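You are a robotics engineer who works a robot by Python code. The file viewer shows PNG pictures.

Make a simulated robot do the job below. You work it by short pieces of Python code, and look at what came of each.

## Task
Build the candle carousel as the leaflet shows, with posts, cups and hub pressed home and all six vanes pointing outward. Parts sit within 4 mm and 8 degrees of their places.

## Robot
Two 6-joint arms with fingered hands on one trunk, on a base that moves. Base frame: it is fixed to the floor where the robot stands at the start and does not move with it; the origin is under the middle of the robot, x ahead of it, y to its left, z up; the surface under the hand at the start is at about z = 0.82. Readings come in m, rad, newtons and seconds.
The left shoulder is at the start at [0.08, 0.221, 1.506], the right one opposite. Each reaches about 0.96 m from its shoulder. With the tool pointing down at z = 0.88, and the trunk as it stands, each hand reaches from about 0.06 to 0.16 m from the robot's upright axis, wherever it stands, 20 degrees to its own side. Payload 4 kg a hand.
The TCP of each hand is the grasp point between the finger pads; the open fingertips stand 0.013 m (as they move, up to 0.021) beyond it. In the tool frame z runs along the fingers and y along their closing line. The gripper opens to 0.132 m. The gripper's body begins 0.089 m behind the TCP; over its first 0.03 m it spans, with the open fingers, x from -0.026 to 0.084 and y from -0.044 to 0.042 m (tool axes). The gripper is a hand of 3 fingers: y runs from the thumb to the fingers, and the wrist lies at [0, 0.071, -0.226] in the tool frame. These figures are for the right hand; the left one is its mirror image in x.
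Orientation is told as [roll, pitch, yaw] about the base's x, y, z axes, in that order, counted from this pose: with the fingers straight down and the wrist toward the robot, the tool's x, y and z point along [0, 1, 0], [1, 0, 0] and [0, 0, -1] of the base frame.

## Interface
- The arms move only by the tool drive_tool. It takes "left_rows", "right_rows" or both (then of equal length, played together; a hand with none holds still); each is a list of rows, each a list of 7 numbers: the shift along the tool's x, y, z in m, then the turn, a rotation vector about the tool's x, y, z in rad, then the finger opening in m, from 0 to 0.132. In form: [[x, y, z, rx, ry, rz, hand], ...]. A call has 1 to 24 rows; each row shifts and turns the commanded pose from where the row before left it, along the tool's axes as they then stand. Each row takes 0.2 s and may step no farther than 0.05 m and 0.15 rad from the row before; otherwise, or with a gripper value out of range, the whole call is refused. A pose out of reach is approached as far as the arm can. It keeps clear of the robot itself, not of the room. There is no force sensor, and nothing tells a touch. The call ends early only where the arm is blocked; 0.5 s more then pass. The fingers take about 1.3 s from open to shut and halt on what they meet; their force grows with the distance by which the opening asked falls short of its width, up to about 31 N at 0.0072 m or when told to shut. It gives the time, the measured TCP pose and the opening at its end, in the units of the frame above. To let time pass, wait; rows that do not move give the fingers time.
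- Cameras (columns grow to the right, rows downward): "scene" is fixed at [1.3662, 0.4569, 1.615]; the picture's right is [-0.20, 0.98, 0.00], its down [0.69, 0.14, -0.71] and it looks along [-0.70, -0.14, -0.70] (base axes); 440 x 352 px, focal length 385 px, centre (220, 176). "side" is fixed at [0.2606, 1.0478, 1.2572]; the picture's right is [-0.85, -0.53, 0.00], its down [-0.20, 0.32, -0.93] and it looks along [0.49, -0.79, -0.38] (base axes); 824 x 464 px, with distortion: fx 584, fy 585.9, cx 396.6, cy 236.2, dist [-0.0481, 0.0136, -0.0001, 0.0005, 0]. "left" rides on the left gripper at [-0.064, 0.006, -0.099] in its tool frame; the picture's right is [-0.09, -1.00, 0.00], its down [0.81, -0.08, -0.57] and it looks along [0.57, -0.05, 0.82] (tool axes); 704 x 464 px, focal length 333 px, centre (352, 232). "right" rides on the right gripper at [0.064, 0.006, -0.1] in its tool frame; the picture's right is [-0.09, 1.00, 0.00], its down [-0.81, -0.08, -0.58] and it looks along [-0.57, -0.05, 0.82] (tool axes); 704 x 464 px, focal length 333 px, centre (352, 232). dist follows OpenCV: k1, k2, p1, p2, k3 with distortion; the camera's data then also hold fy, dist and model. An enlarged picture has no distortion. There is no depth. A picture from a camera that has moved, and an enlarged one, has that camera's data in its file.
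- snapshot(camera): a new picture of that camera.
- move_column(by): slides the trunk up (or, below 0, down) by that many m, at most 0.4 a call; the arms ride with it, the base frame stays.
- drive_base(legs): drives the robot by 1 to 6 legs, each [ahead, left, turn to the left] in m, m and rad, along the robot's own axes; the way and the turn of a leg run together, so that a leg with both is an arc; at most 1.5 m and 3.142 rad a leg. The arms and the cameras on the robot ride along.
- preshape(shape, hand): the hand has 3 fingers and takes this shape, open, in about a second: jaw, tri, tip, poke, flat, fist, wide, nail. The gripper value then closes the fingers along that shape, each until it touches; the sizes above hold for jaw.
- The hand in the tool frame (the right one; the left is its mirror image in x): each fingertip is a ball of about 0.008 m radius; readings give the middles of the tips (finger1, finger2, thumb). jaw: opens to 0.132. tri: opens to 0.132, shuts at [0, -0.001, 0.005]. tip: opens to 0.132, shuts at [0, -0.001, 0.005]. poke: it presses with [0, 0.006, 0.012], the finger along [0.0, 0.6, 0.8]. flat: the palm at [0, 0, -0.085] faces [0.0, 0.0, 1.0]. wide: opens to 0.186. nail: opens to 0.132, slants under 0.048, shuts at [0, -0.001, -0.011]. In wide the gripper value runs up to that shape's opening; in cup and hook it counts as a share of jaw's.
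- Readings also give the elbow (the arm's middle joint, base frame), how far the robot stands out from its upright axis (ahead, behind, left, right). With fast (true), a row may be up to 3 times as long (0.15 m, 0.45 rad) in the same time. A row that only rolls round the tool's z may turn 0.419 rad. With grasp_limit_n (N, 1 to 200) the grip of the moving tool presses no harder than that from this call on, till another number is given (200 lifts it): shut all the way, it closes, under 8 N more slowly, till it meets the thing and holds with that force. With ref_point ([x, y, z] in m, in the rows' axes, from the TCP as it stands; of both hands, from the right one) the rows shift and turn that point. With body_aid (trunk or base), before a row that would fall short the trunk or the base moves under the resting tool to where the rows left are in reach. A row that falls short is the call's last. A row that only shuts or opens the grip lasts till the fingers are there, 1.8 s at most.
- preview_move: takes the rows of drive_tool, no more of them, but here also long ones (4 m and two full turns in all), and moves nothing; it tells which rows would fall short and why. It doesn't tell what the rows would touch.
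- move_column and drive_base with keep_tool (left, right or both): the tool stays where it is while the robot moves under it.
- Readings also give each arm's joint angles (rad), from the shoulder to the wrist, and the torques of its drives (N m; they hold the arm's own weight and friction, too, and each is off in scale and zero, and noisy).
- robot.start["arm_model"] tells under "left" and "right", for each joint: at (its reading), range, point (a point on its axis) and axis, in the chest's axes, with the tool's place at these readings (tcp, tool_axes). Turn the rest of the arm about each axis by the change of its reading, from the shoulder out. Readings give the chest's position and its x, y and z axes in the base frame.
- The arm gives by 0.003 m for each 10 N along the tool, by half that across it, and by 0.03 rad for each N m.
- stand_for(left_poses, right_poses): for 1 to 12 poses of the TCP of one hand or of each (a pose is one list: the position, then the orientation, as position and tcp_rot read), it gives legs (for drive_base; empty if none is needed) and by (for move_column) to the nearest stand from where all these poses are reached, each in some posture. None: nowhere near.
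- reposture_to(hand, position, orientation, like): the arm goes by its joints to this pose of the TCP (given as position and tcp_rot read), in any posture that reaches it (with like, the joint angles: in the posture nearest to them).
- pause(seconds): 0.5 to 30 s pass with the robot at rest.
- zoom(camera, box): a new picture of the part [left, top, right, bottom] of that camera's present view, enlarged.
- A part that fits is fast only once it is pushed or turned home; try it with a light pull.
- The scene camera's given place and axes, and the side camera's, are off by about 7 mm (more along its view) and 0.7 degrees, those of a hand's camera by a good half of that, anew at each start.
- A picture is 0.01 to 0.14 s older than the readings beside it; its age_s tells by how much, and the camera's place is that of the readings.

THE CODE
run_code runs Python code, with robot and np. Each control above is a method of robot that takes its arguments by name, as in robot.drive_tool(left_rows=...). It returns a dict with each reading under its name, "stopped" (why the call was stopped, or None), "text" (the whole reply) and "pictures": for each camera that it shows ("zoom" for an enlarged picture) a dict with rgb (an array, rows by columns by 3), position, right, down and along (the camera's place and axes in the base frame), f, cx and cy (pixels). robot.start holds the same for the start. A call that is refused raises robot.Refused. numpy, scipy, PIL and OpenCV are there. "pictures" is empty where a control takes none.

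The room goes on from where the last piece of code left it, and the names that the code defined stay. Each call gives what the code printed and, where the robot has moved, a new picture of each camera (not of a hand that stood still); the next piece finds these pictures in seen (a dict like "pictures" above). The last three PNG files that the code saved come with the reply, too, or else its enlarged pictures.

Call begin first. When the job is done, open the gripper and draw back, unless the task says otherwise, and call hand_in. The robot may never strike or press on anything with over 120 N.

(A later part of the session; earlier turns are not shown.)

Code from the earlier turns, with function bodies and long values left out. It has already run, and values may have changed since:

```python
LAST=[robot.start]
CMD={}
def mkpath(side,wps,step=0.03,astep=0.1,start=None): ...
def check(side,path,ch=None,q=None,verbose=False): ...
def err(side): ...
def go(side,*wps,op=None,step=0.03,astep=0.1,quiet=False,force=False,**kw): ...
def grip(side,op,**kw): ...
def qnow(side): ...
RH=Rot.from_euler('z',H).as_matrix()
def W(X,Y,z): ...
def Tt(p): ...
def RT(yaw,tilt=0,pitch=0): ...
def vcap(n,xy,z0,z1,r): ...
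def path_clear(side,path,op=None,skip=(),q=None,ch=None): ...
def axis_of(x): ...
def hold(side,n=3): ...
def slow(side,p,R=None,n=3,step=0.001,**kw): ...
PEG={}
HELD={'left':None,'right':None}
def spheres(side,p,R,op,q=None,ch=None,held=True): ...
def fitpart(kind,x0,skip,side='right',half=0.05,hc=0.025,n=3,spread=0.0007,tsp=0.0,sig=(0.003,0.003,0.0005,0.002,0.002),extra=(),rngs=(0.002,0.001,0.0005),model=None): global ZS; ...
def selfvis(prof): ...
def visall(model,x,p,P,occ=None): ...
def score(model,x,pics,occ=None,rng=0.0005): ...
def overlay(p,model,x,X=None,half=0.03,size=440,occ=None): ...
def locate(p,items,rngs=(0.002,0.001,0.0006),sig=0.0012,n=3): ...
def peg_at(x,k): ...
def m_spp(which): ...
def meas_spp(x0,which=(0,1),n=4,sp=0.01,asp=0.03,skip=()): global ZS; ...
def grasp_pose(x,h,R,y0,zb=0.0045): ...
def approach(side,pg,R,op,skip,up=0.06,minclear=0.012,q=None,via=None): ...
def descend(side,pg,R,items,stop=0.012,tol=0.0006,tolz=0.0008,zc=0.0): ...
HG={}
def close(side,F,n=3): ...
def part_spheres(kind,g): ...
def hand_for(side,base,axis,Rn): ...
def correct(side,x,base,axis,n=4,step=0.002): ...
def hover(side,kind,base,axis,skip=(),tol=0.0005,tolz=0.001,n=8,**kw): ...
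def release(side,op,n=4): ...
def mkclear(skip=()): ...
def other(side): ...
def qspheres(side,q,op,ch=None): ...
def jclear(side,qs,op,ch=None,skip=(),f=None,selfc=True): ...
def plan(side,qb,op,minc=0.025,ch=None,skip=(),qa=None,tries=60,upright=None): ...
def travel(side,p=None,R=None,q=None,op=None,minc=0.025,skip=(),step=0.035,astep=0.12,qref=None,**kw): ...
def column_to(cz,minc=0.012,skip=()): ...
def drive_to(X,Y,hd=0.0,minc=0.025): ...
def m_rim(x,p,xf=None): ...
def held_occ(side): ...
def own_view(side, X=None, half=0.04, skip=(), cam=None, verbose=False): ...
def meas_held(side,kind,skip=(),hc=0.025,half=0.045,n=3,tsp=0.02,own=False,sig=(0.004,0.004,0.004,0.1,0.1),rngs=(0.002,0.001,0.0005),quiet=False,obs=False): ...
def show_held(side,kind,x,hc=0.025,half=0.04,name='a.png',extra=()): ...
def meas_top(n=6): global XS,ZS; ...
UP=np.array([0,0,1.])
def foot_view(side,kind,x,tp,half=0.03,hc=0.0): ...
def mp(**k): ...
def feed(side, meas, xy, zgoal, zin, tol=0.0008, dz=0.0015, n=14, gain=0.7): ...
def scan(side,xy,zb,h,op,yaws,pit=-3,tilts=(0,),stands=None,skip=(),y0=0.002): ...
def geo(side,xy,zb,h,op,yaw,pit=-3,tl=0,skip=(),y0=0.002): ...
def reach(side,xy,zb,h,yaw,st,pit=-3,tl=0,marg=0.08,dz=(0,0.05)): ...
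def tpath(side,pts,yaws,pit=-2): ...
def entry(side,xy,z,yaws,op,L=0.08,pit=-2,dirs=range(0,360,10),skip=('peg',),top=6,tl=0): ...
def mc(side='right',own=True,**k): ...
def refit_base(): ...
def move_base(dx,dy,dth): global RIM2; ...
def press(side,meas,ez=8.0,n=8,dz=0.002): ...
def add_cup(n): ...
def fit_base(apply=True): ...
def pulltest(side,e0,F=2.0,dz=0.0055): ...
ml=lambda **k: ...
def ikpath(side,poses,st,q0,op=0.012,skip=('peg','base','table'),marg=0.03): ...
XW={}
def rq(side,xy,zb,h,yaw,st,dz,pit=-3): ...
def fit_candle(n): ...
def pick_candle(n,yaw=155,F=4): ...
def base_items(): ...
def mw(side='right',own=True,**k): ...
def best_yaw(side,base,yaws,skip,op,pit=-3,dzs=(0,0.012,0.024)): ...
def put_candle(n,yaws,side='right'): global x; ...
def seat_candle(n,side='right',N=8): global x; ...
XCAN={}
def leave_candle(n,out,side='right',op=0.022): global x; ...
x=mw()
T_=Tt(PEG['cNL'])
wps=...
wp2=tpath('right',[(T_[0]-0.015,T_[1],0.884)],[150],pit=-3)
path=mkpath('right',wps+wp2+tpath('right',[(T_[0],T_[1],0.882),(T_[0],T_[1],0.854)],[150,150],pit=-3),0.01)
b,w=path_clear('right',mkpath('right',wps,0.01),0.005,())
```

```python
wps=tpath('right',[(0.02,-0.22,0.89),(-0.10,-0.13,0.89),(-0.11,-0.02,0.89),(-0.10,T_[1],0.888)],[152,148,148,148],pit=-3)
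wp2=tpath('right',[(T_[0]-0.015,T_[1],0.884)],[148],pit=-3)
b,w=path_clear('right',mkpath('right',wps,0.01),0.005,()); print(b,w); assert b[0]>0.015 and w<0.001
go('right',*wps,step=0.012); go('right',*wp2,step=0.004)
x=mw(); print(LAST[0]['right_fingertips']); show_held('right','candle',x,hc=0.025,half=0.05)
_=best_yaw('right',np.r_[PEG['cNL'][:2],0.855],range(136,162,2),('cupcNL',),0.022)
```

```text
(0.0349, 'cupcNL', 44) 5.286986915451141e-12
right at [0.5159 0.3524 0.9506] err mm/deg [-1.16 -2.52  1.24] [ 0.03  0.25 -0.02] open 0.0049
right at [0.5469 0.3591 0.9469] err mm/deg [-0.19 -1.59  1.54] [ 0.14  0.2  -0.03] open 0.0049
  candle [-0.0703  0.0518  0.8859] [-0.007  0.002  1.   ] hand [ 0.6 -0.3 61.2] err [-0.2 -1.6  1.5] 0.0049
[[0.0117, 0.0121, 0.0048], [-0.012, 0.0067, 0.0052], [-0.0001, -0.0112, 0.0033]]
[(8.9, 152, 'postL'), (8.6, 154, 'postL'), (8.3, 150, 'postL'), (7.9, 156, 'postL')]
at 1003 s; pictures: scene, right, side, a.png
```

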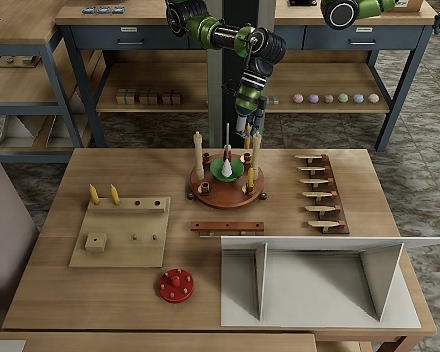

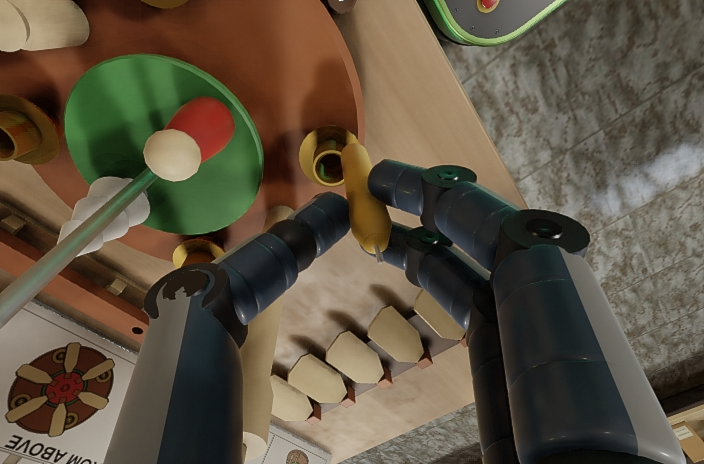

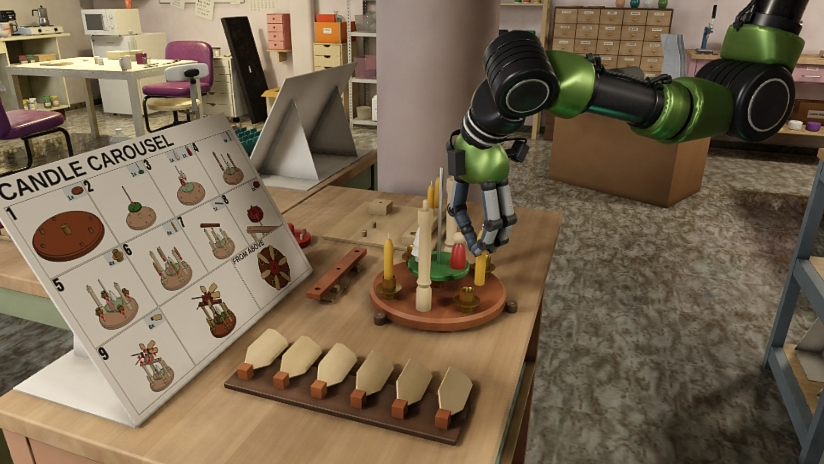

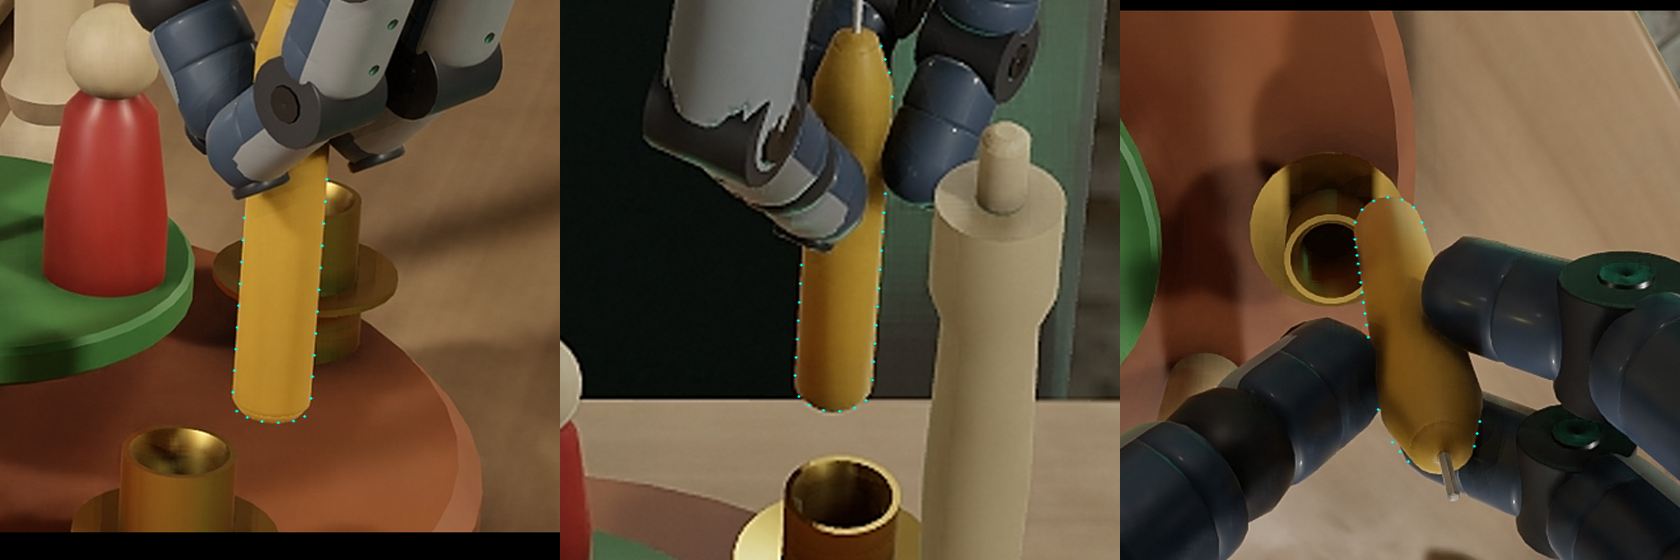

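```python
def put_candle(n,yaw,lean=(0,0),side='right'):
    global x
    HELD[side]=part_spheres('candle',HG[side]); ax=UP+RH@np.r_[lean,0]; ax/=np.linalg.norm(ax)
    p,R=hand_for(side,np.r_[PEG[n][:2],0.879],ax,RT(yaw,0,-3))
    f=mkclear(('cup'+n,'base','table')); c=min(f(spheres(side,p+[0,0,-d],R,0.022,held=False)) for d in (0,0.012,0.026)); print('room',c); assert c[0]>0.007
    slow(side,p-err(side)[0]*0.001,R,step=0.002)
    ok,x=feed(side,lambda:mw(side),PEG[n],0.875,0.869,tol=0.0012,dz=0.0025,n=14)
    print(ok); show_held(side,'candle',x,hc=0.02,half=0.05); return ok
def seat_candle(n,side='right',N=10):
    global x
    e0=err(side)[0][2]; zs=[x[2]]
    for k in range(N):
        a=axis_of(x); tip=x[:3]+a*0.058
        d=np.r_[(PEG[n][:2]-tip[:2])*0.7,-0.0025]
        slow(side,CMD[side][0]+d,step=0.001); x=mw(side); zs.append(x[2])
        if err(side)[0][2]-e0>3 or (x[2]<0.8565 and zs[-2]-zs[-1]<0.0007): break
    show_held(side,'candle',x,hc=0.03,half=0.05)
if put_candle('cNL',151,(-0.025,-0.005)): seat_candle('cNL')
```

```text
room (0.010451136088923556, 'postL')
  candle [-0.0555  0.0543  0.8803] [-0.017 -0.01   1.   ] hand [ 1.   0.1 62.5] err [-0.3 -0.9  4. ] 0.0049
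  candle [-0.0554  0.0542  0.8801] [-0.016 -0.009  1.   ] hand [ 1.1  0.  62.5] err [-1.1 -0.6  3.8] 0.0049
  candle [-0.0547  0.0535  0.8791] [-0.016 -0.009  1.   ] hand [ 0.9  0.1 61.8] err [-1.1 -1.1  2.1] 0.0049
  candle [-0.0536  0.0526  0.8767] [-0.016 -0.009  1.   ] hand [ 0.6 -0.4 61.5] err [-0.6 -2.   2. ] 0.0049
  candle [-0.0541  0.0534  0.8772] [-0.016 -0.01   1.   ] hand [ 0.7 -0.5 61.8] err [-0.6 -1.7  2.8] 0.0049
  candle [-0.0542  0.0535  0.874 ] [-0.017 -0.008  1.   ] hand [-0.1 -0.8 61.3] err [-1.1 -2.4  1.6] 0.0049
  candle [-0.0539  0.0545  0.8718] [-0.02 -0.01  1.  ] hand [ 0.8 -1.1 61.5] err [-0.8 -0.5  2.1] 0.0049
  candle [-0.0543  0.0533  0.8697] [-0.017 -0.013  1.   ] hand [-0.4 -0.1 61.2] err [-0.1 -2.5  2.2] 0.0049
  candle [-0.0548  0.0535  0.8666] [-0.024 -0.011  1.   ] hand [ 0.  -0.6 61.5] err [-0.9 -2.   1.9] 0.0049
True
  candle [-0.0543  0.0543  0.8651] [-0.021  0.002  1.   ] hand [ 1.  -0.4 63.6] err [-1.  -0.9  4.9] 0.0049
  candle [-0.0535  0.0532  0.8591] [-0.008  0.017  1.   ] hand [ 1.1 -1.3 63.8] err [-1.6 -1.2  1.7] 0.0049
  candle [-0.0536  0.053   0.8575] [-0.016 -0.001  1.   ] hand [ 0.9 -0.2 64.4] err [-0.5 -1.4  3.1] 0.0049
  candle [-0.0533  0.0523  0.8538] [-0.011  0.013  1.   ] hand [ 1.5 -0.3 64.9] err [-0.  -1.9  2.4] 0.0049
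  candle [-0.0536  0.0524  0.8537] [0.005 0.008 1.   ] hand [ 0.6  0.7 62.9] err [ 0.7 -3.3  2.8] 0.0049
at 1018 s; pictures: scene, right, side, a.png
```

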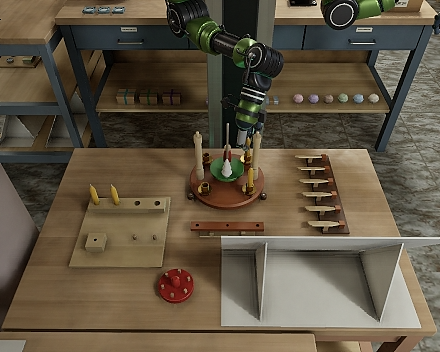

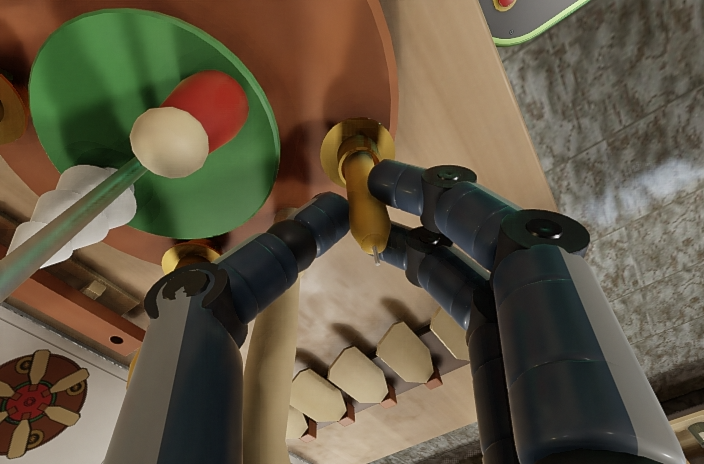

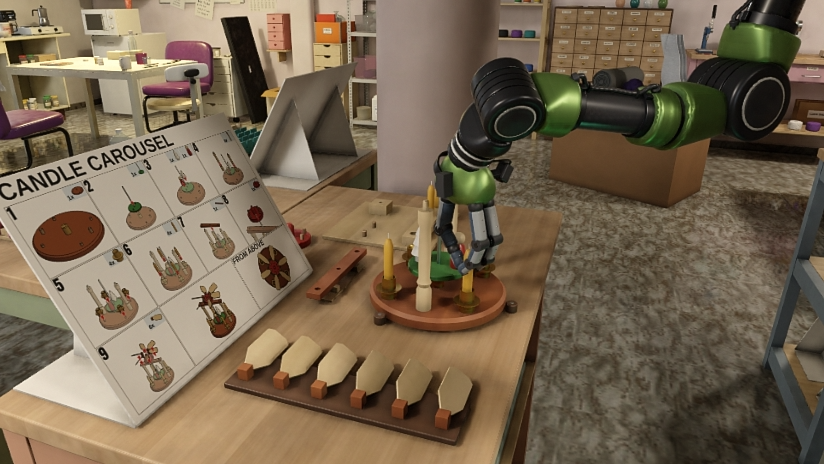

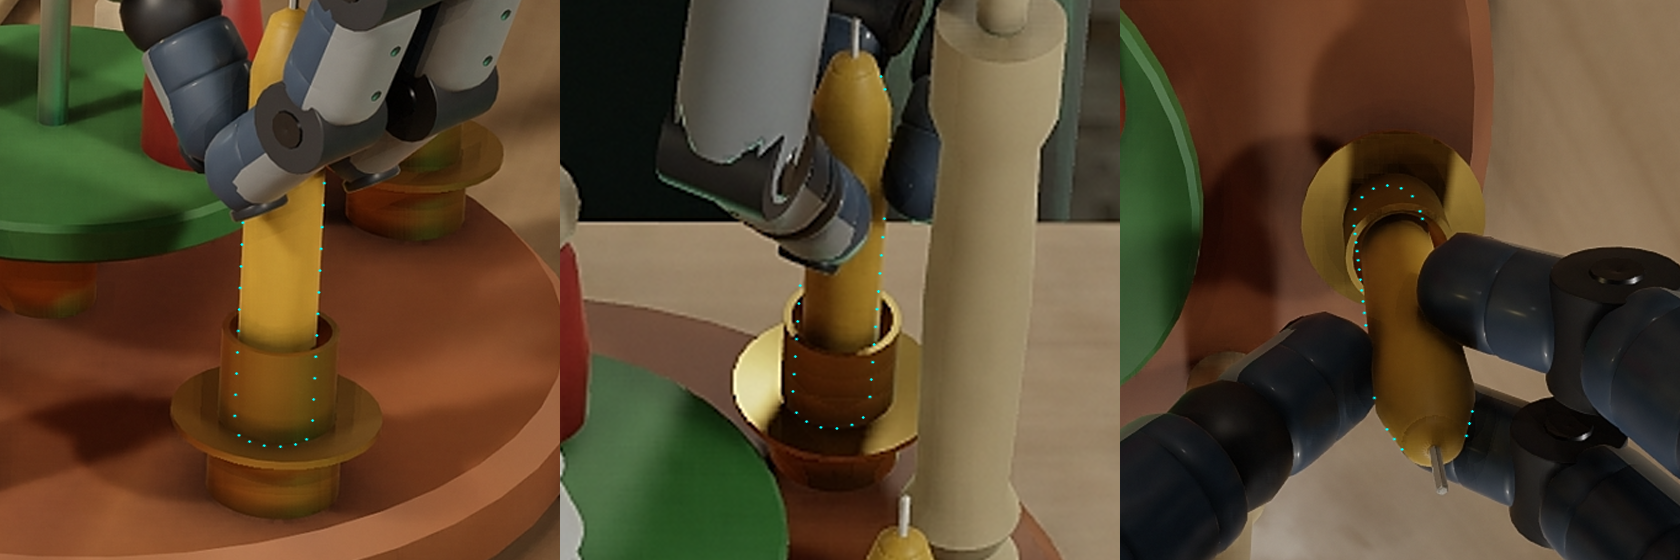

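```python
slow('right',CMD['right'][0]-[0,0,0.002],step=0.001); x=mw()
leave_candle('cNL',(-0.05,0,0))
wps=[(W(-0.11,-0.1,1.0),RT(150,0,-3)),(W(0.02,-0.25,0.99),RT(152,0,-3))]
b,w=path_clear('right',mkpath('right',wps,0.01),0.022); print(b,w); assert b[0]>0.015 and w<0.001
go('right',*wps,step=0.02)
fit_candle('w3')
x=pick_candle('w3',152)
```

```text
candle [-0.0538  0.0533  0.8535] [-0.008  0.008  1.   ] hand [ 0.7  0.3 62.1] err [-0.2 -2.1  3.8] 0.005
(0.0131, 'postL', 0) 1.5558384320399626e-12
placed cNL [-0.0549  0.0539  0.8553] [ 0.001 -0.001  1.   ] [0.88, 0.88]
(0.0257, 'cancNL', 0) 1.0807622065061558e-11
right at [0.6892 0.0743 0.9936] err mm/deg [ 1.35 -4.98  3.6 ] [0.22 0.33 0.29] open 0.0224
w3 [ 0.1108 -0.2941  0.8284] [0.005 0.005 1.   ] [0.72, 0.87] [18, 39]
(0.0305, 'w4', 20) 2.924434869343653e-10
right at [0.7875 0.0529 0.9444] err mm/deg [-1.17  0.44 -1.44] [0.22 0.33 0.34] open 0.0298
    vis-read [-0.2 -1.   1.2] [0.8] [41]
  above [-1.19 -2.13  2.99]
    vis-read [-0.8 -0.5  0.9] [0.85] [41]
  servo 0 [ 0.21 -0.39  1.85]
    vis-read [-0.9 -0.1  0.9] [0.85] [40]
  servo 1 [0.27 0.24 0.15]
True
closed 0.0023 [[0.0124, 0.0097, 0.0062], [-0.0115, 0.0097, 0.0046], [0.0002, -0.0111, 0.0039]]
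    candle [ 0.1142 -0.2932  0.8803] [-0.039 -0.005  0.999] in hand [-0.8 -2.  61.6] [ 0.022  0.089 -0.996] [0.95, 0.67] [21, 30]
0.0031 [[0.0118, 0.009, 0.0056], [-0.0115, 0.0097, 0.0046], [0.0002, -0.0111, 0.0039]]
at 1049 s; pictures: scene, right, side, a.png
```

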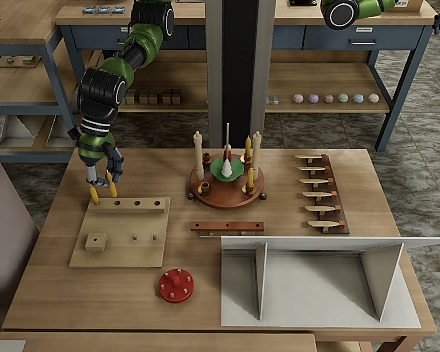

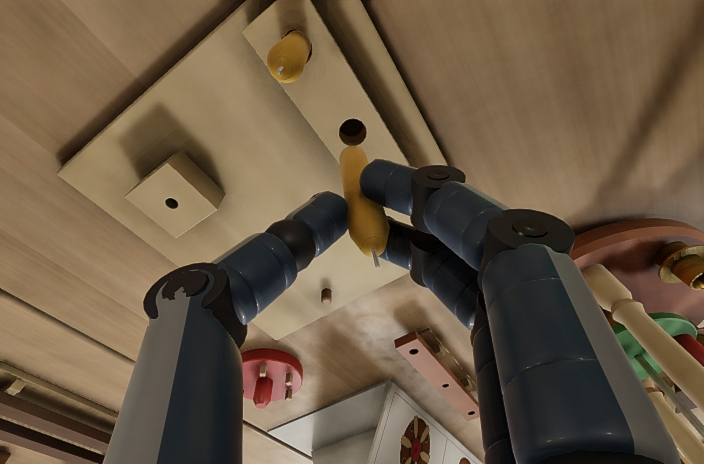

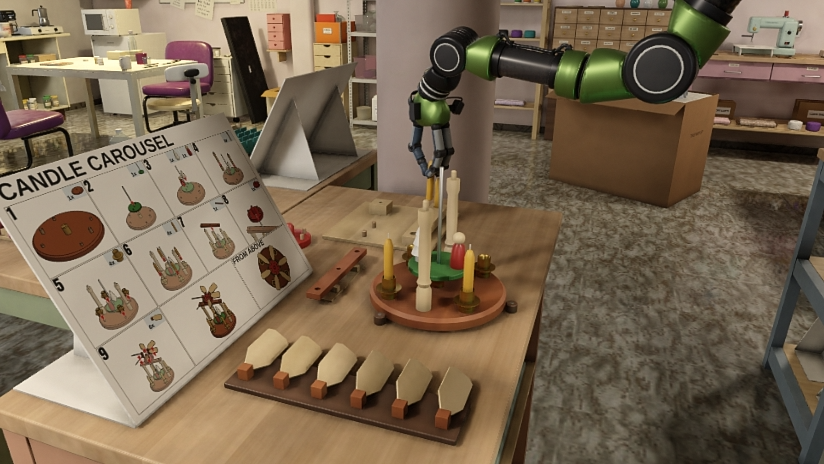

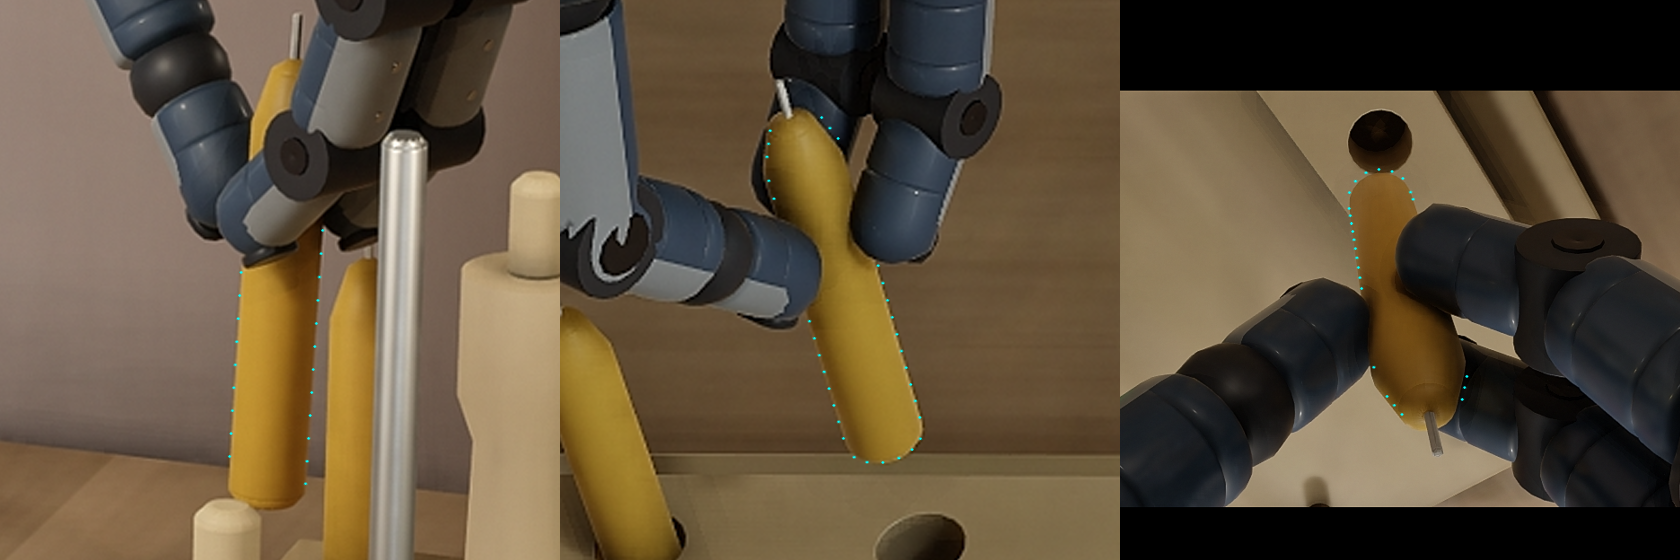

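```python
print(entry('right',PEG['cNR'],0.882,range(104,130,4),0.005,L=0.06,dirs=range(150,270,15),pit=-3,skip=('cupcNR',),top=3))
T_=Tt(PEG['cNR'])
wps=tpath('right',[(0.02,-0.24,0.89),(-0.07,-0.15,0.89),(T_[0]-0.04,T_[1]-0.02,0.888)],[145,130,117],pit=-3)
wp2=tpath('right',[(T_[0]-0.014,T_[1]-0.005,0.884)],[117],pit=-3)
b,w=path_clear('right',mkpath('right',wps,0.01),0.005,()); print(b,w); assert b[0]>0.015 and w<0.001
print(path_clear('right',mkpath('right',wps+wp2+tpath('right',[(T_[0],T_[1],0.882),(T_[0],T_[1],0.852)],[117,117],pit=-3),0.01),0.005,('cupcNR','base')))
go('right',*wps,step=0.012); go('right',*wp2,step=0.004)
x=mw(); print(LAST[0]['right_fingertips']); show_held('right','candle',x,hc=0.025,half=0.05)
yb=best_yaw('right',np.r_[PEG['cNR'][:2],0.855],range(100,132,2),('cupcNR',),0.022)
```

```text
[(30.3, np.float64(30.0), 104, 255, 'postR'), (30.3, np.float64(30.0), 104, 240, 'postR'), (30.3, np.float64(30.0), 104, 225, 'postR')]
(0.0339, 'cupcNR', 30) 9.586061504477064e-10
((0.006, 'postR', 39), np.float64(9.586061504477064e-10))
right at [0.5523 0.2146 0.9524] err mm/deg [ 2.49 -2.87  2.91] [0.08 0.07 0.43] open 0.0032
right at [0.574  0.2348 0.9472] err mm/deg [ 1.49 -2.31  1.71] [0.05 0.2  0.44] open 0.0033
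  candle [-0.0655 -0.0715  0.8861] [-0.005 -0.01   1.   ] hand [-0.7 -0.5 61.3] err [ 1.5 -2.3  1.7] 0.0033
[[0.0118, 0.009, 0.0056], [-0.0115, 0.0097, 0.0046], [0.0002, -0.0111, 0.0039]]
[(8.1, 122, 'postR'), (7.7, 120, 'postR'), (7.4, 124, 'postR'), (7.4, 100, 'postR')]
at 1057 s; pictures: scene, right, side, a.png
```

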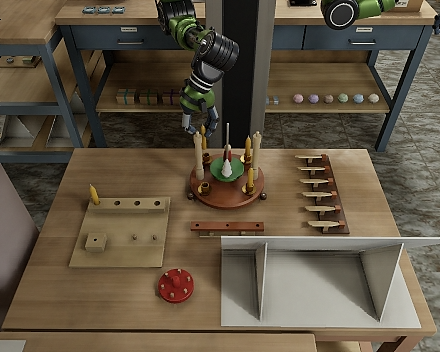

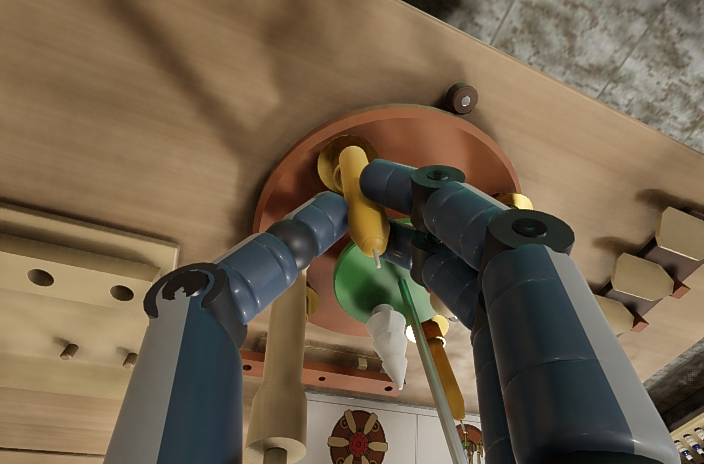

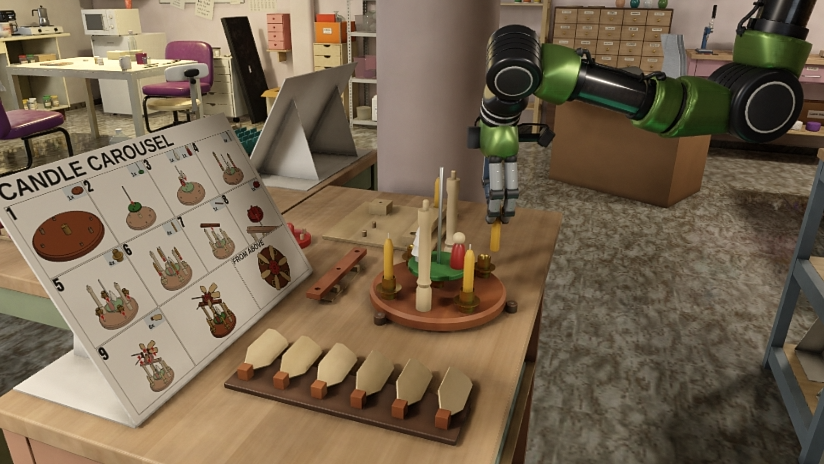

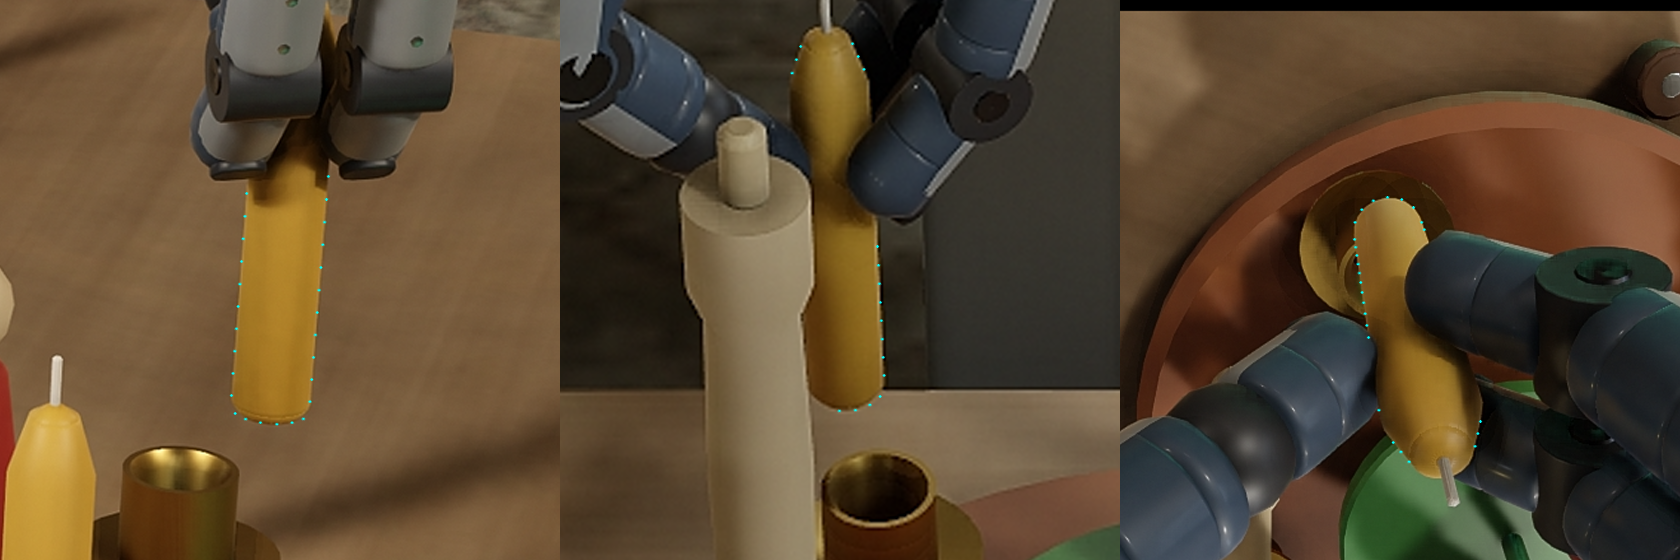

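```python
if put_candle('cNR',120,(-0.03,0.02)): seat_candle('cNR')
```

```text
room (0.011005164139656756, 'postR')
  candle [-0.0523 -0.0651  0.8807] [-0.018  0.037  0.999] hand [-0.4 -2.6 62.2] err [-0.1 -0.5  4.3] 0.0031
  candle [-0.0523 -0.0651  0.8787] [-0.02   0.039  0.999] hand [-0.8 -1.  60.6] err [-0.2 -1.8  3.2] 0.0031
  candle [-0.0506 -0.0653  0.8756] [-0.021  0.044  0.999] hand [-0.9 -2.7 62.1] err [ 0.  -0.6  4.1] 0.0031
  candle [-0.052  -0.0655  0.8732] [-0.019  0.038  0.999] hand [-0.1 -1.9 60.9] err [ 0.3 -0.9  3. ] 0.0031
  candle [-0.0509 -0.0654  0.8707] [-0.019  0.039  0.999] hand [-0.8 -2.9 61.9] err [-0.  -0.6  4.1] 0.0031
  candle [-0.0507 -0.0654  0.8674] [-0.021  0.039  0.999] hand [-0.2 -2.8 61.9] err [ 1.1 -0.2  3.3] 0.0031
True
  candle [-0.0516 -0.0648  0.8659] [-0.015 -0.003  1.   ] hand [-0.1 -0.6 61.6] err [1.1 0.  3.8] 0.0025
  candle [-0.051  -0.065   0.8636] [-0.008 -0.01   1.   ] hand [-1.9 -0.1 62.6] err [-0.1 -1.5  5. ] 0.0025
  candle [-0.0512 -0.0646  0.8591] [-0.014  0.     1.   ] hand [-0.1 -0.6 63.9] err [0.9 0.1 4.3] 0.0025
  candle [-0.0514 -0.0654  0.8588] [-0.009 -0.012  1.   ] hand [-1.9  0.3 62.8] err [-0.5 -2.1  5.4] 0.0025
  candle [-0.0507 -0.0646  0.8562] [-0.015 -0.016  1.   ] hand [-2.6  1.  63.2] err [-0.2 -2.7  5.6] 0.0025
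  candle [-0.052  -0.062   0.8539] [0.002 0.017 1.   ] hand [-1.   1.1 63. ] err [-0.8  0.4  5.6] 0.0025
  candle [-0.0511 -0.0652  0.8518] [ 0.006 -0.009  1.   ] hand [-0.7  1.5 63.5] err [0.5 0.2 6.5] 0.0029
at 1071 s; pictures: scene, right, side, a.png
```

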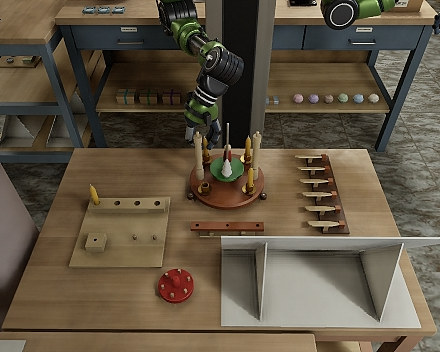

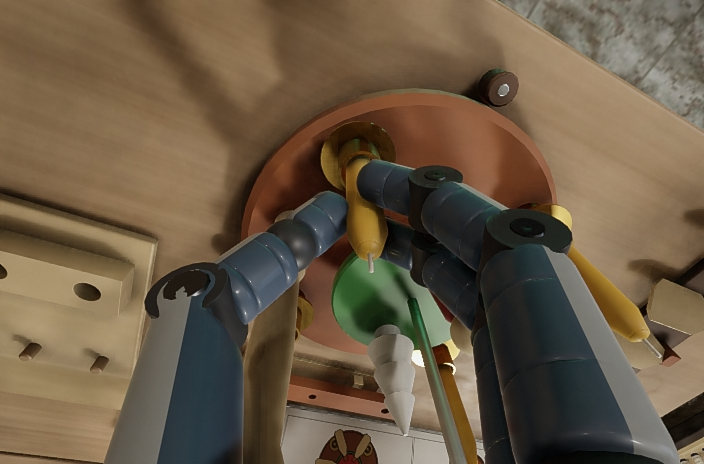

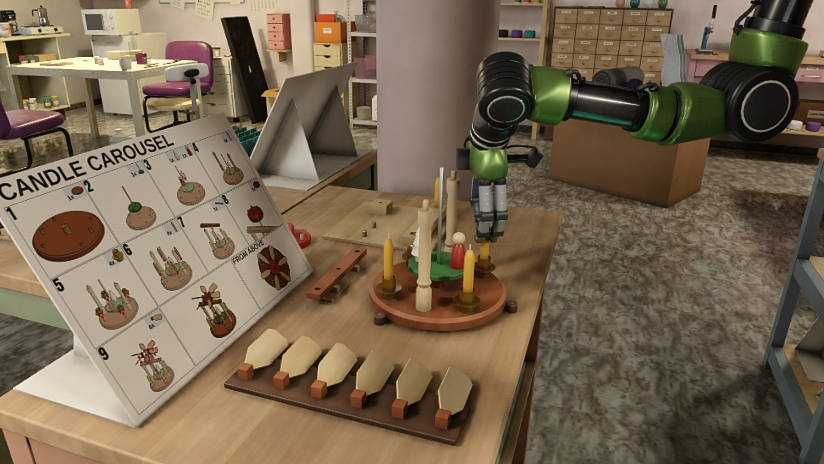

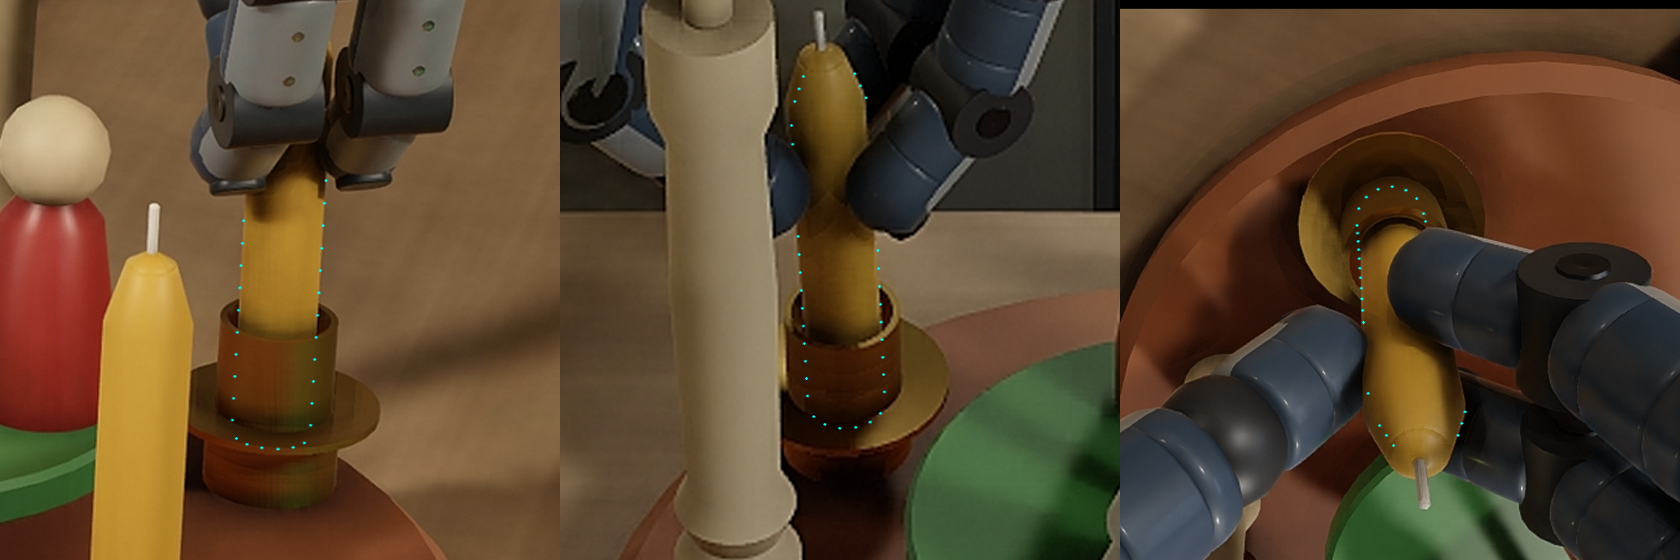

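```python
leave_candle('cNR',(-0.04,-0.03,0))
wps=[(W(-0.06,-0.2,1.01),RT(130,0,-3))]
b,w=path_clear('right',mkpath('right',wps,0.01),0.022); print(b,w); assert b[0]>0.015 and w<0.001
go('right',*wps,step=0.02)
xC=fit_candle('w4')
Rg=RT(-135,0,-3); pg=grasp_pose(xC,0.058,Rg,0.003)
travel('right',pg+[0,0,0.10],Rg,op=0.03,minc=0.05,qref=np.array([0.3,0.5,0,1.2,0.4,-1.4,2.0]))
print(qnow('right').round(2))
x=pick_candle('w4',-135)
```

```text
(0.0113, 'postR', 0) 3.6228605757658097e-13
placed cNR [-0.0515 -0.0646  0.8554] [-0.    -0.003  1.   ] [0.88, 0.74]
(0.0308, 'cancNR', 0) 8.463403177868782e-12
right at [0.6026 0.1122 1.0143] err mm/deg [ 2.75 -1.07  4.3 ] [0.14 0.45 0.19] open 0.022
w4 [ 0.1119 -0.3472  0.8282] [0.004 0.006 1.   ] [0.88, 0.88] [17, 34]
travel 2 clear 0.061 w4
right at [0.7995 0.005  0.9922] err mm/deg [1.13 0.74 1.64] [0.14 0.18 0.4 ] open 0.0295
[ 0.38  0.5   0.    1.27  0.59 -1.5   2.02]
(0.0579, 'table', 10) 6.890290336159571e-09
right at [0.7977 0.0058 0.9491] err mm/deg [-0.67  1.54  3.26] [0.21 0.27 0.34] open 0.0295
    vis-read [-0.3 -0.5  1. ] [0.93] [40]
  above [ 1.86 -0.54  3.13]
    vis-read [-0.2 -0.6  0.2] [0.9] [40]
  servo 0 [0.25 0.38 2.59]
    vis-read [ 0.8 -0.8  1.2] [0.85] [39]
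  servo 1 [ 0.65 -0.08 -0.36]
    vis-read [ 0.3 -0.3  1.6] [0.77] [39]
  servo 2 [-0.24 -0.55 -0.49]
True
closed 0.0028 [[0.0119, 0.0148, 0.0048], [-0.0124, 0.0112, 0.005], [-0.0003, -0.0081, 0.0047]]
    candle [ 0.1099 -0.3486  0.8807] [0.025 0.01  1.   ] in hand [ 0.6  2.  61. ] [ 0.005  0.028 -1.   ] [0.67, 0.75] [9, 24]
0.0033 [[0.0126, 0.0122, 0.0048], [-0.0127, 0.0103, 0.0051], [-0.0003, -0.0081, 0.0047]]
at 1115 s; pictures: scene, right, side, a.png
```

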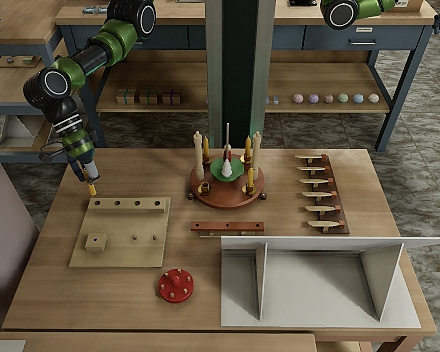

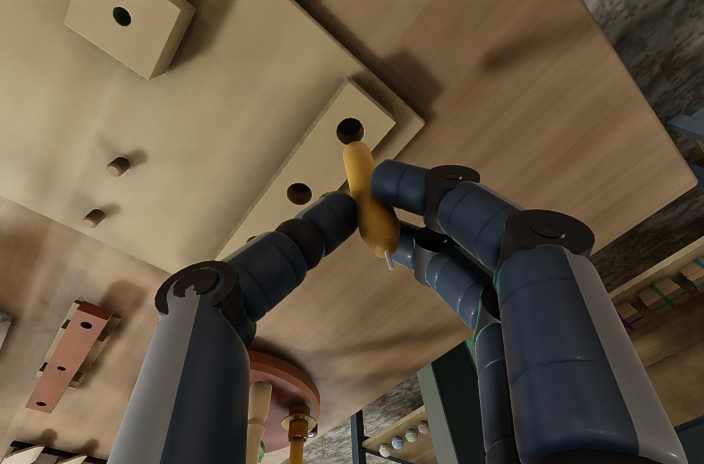

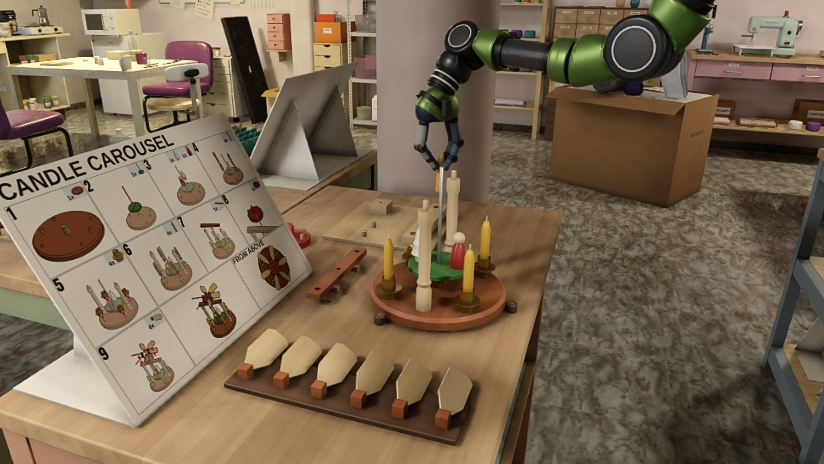

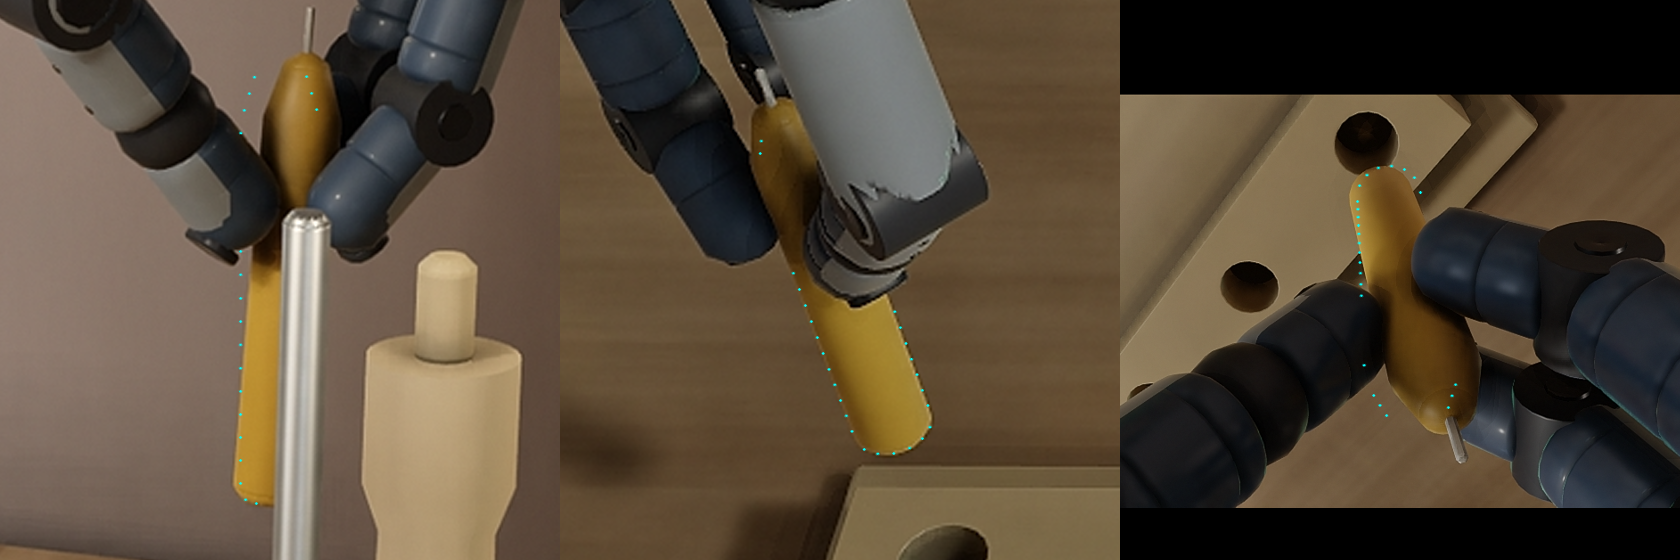

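```python
a=np.array([0.005,0.10,-0.995]); HG['right']=(np.array([0.0003,0.0,0.061]),a/np.linalg.norm(a)); HELD['right']=part_spheres('candle',HG['right'])
T_=Tt(PEG['cFR'])
wps=tpath('right',[(0.12,-0.2,0.89),(0.125,-0.09,0.89),(T_[0]+0.04,T_[1],0.888)],[-115,-102,-102],pit=-3)
wp2=tpath('right',[(T_[0]+0.02,T_[1],0.884)],[-102],pit=-3)
b,w=path_clear('right',mkpath('right',wps,0.01),0.005,()); print(b,w); assert b[0]>0.015 and w<0.001
print(path_clear('right',mkpath('right',wps+wp2+tpath('right',[(T_[0],T_[1],0.882),(T_[0],T_[1],0.852)],[-102,-102],pit=-3),0.01),0.005,('cupcFR','base')))
go('right',*wps,step=0.012); go('right',*wp2,step=0.004)
x=mw(); x=mw(); print(LAST[0]['right_fingertips']); show_held('right','candle',x,hc=0.025,half=0.05)
yb=best_yaw('right',np.r_[PEG['cFR'][:2],0.855],range(-116,-88,2),('cupcFR',),0.022)
```

```text
(0.0303, 'cupcFR', 31) 3.317136960064637e-12
((0.0185, 'tree', 40), np.float64(1.037348053407186e-10))
right at [0.7385 0.2865 0.953 ] err mm/deg [0.64 0.46 4.31] [0.13 0.17 0.02] open 0.0033
right at [0.7192 0.2833 0.9486] err mm/deg [0.98 1.03 3.91] [0.13 0.17 0.02] open 0.0033
  candle [ 0.0889 -0.0624  0.8885] [-0.008 -0.004  1.   ] hand [ 0.9  0.8 60.4] err [1.  1.  3.9] 0.0033
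  candle [ 0.0888 -0.0624  0.8884] [-0.008 -0.003  1.   ] hand [ 0.8  0.8 60.6] err [1.  1.  3.9] 0.0033
[[0.0126, 0.0122, 0.0048], [-0.0127, 0.0103, 0.0051], [-0.0003, -0.0081, 0.0047]]
[(18.5, -104, 'postR'), (18.4, -102, 'tree'), (17.5, -106, 'postR'), (16.9, -100, 'tree')]
at 1123 s; pictures: scene, right, side, a.png
```

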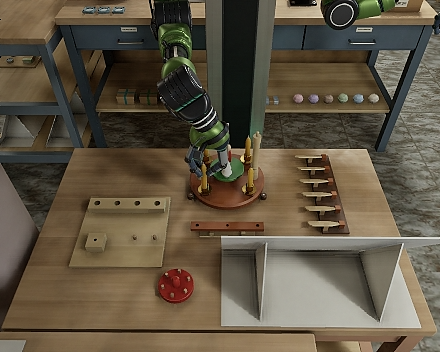

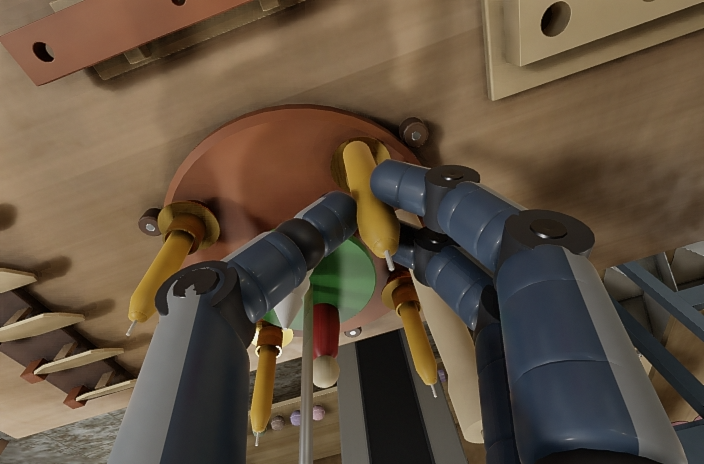

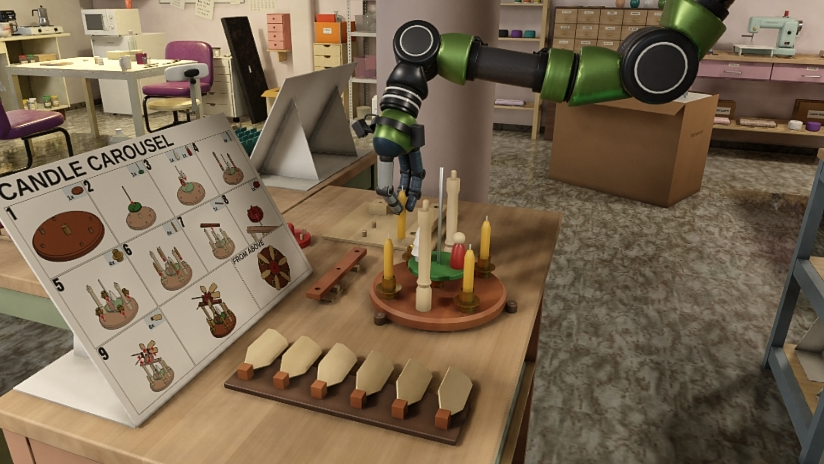

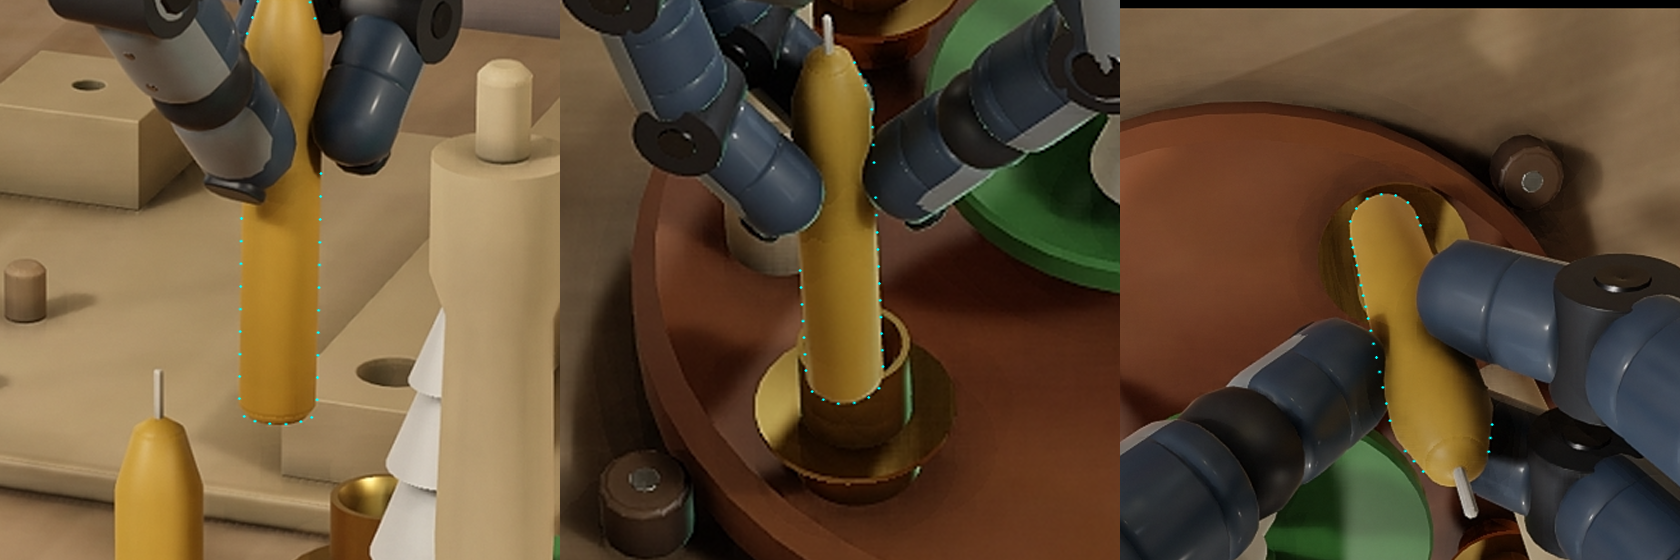

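```python
def put_candle(n,yaw,lean=(0,0),side='right'):
    global x
    HELD[side]=part_spheres('candle',HG[side]); ax=UP+RH@np.r_[lean,0]; ax/=np.linalg.norm(ax)
    p,R=hand_for(side,np.r_[PEG[n][:2],0.879],ax,RT(yaw,0,-3))
    f=mkclear(('cup'+n,'base','table')); c=min(f(spheres(side,p+[0,0,-d],R,0.022,held=False)) for d in (0,0.012,0.026)); print('room',c); assert c[0]>0.007
    slow(side,p-err(side)[0]*0.001,R,step=0.002)
    ok,x=feed(side,lambda:mw(side),PEG[n],0.875,0.869,tol=0.0012,dz=0.0025,n=14)
    print(ok); show_held(side,'candle',x,hc=0.02,half=0.05); return ok
if put_candle('cFR',-103): seat_candle('cFR',N=6)
```

```text
room (0.018893914905698625, 'tree')
  candle [ 0.0665 -0.0615  0.8792] [ 0.001 -0.     1.   ] hand [ 0.7  0.6 60.3] err [0.2 1.5 3.8] 0.0033
  candle [ 0.0675 -0.0626  0.8795] [ 0.001 -0.001  1.   ] hand [ 1.4  0.7 59.8] err [-0.1  1.2  3.6] 0.0033
  candle [ 0.0673 -0.0633  0.8778] [ 0.001 -0.002  1.   ] hand [ 0.1  0.2 60.8] err [ 1.1 -0.   5.5] 0.0033
  candle [ 0.0675 -0.0634  0.8748] [ 0.001 -0.001  1.   ] hand [ 0.5  1.1 61.3] err [0.8 0.3 5.4] 0.0033
  candle [ 0.0685 -0.0627  0.8729] [ 0.002 -0.001  1.   ] hand [ 2.   1.6 60.9] err [0.4 1.  5.6] 0.0033
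  candle [ 0.0677 -0.0617  0.8698] [0.006 0.004 1.   ] hand [ 0.9  1.3 61.3] err [1.2 1.6 5.4] 0.0033
  candle [ 0.0671 -0.0624  0.8694] [-0.006  0.     1.   ] hand [ 1.8  2.  59.2] err [-0.1  1.7  5.3] 0.0033
  candle [ 0.0677 -0.0623  0.8648] [ 0.003 -0.003  1.   ] hand [ 0.7  1.4 61.2] err [1.3 1.5 5.3] 0.0033
True
  candle [ 0.0674 -0.0617  0.8629] [0.002 0.001 1.   ] hand [ 1.   1.4 60.6] err [0.9 2.  5.3] 0.0036
  candle [ 0.0677 -0.0617  0.8604] [0.007 0.001 1.   ] hand [ 0.3  1.1 61.6] err [1.9 2.6 6.3] 0.0035
  candle [ 0.0671 -0.063   0.858 ] [ 0.005 -0.002  1.   ] hand [ 0.9  0.  61.4] err [1.2 0.7 6.3] 0.0035
  candle [ 0.0675 -0.0629  0.8558] [-0.017 -0.014  1.   ] hand [ 2.   0.4 60.8] err [0.5 0.7 6. ] 0.0035
  candle [ 0.0712 -0.062   0.8558] [-0.049 -0.011  0.999] hand [ 4.   0.3 59.7] err [1.4 1.3 7.5] 0.0037
at 1138 s; pictures: scene, right, side, a.png
```

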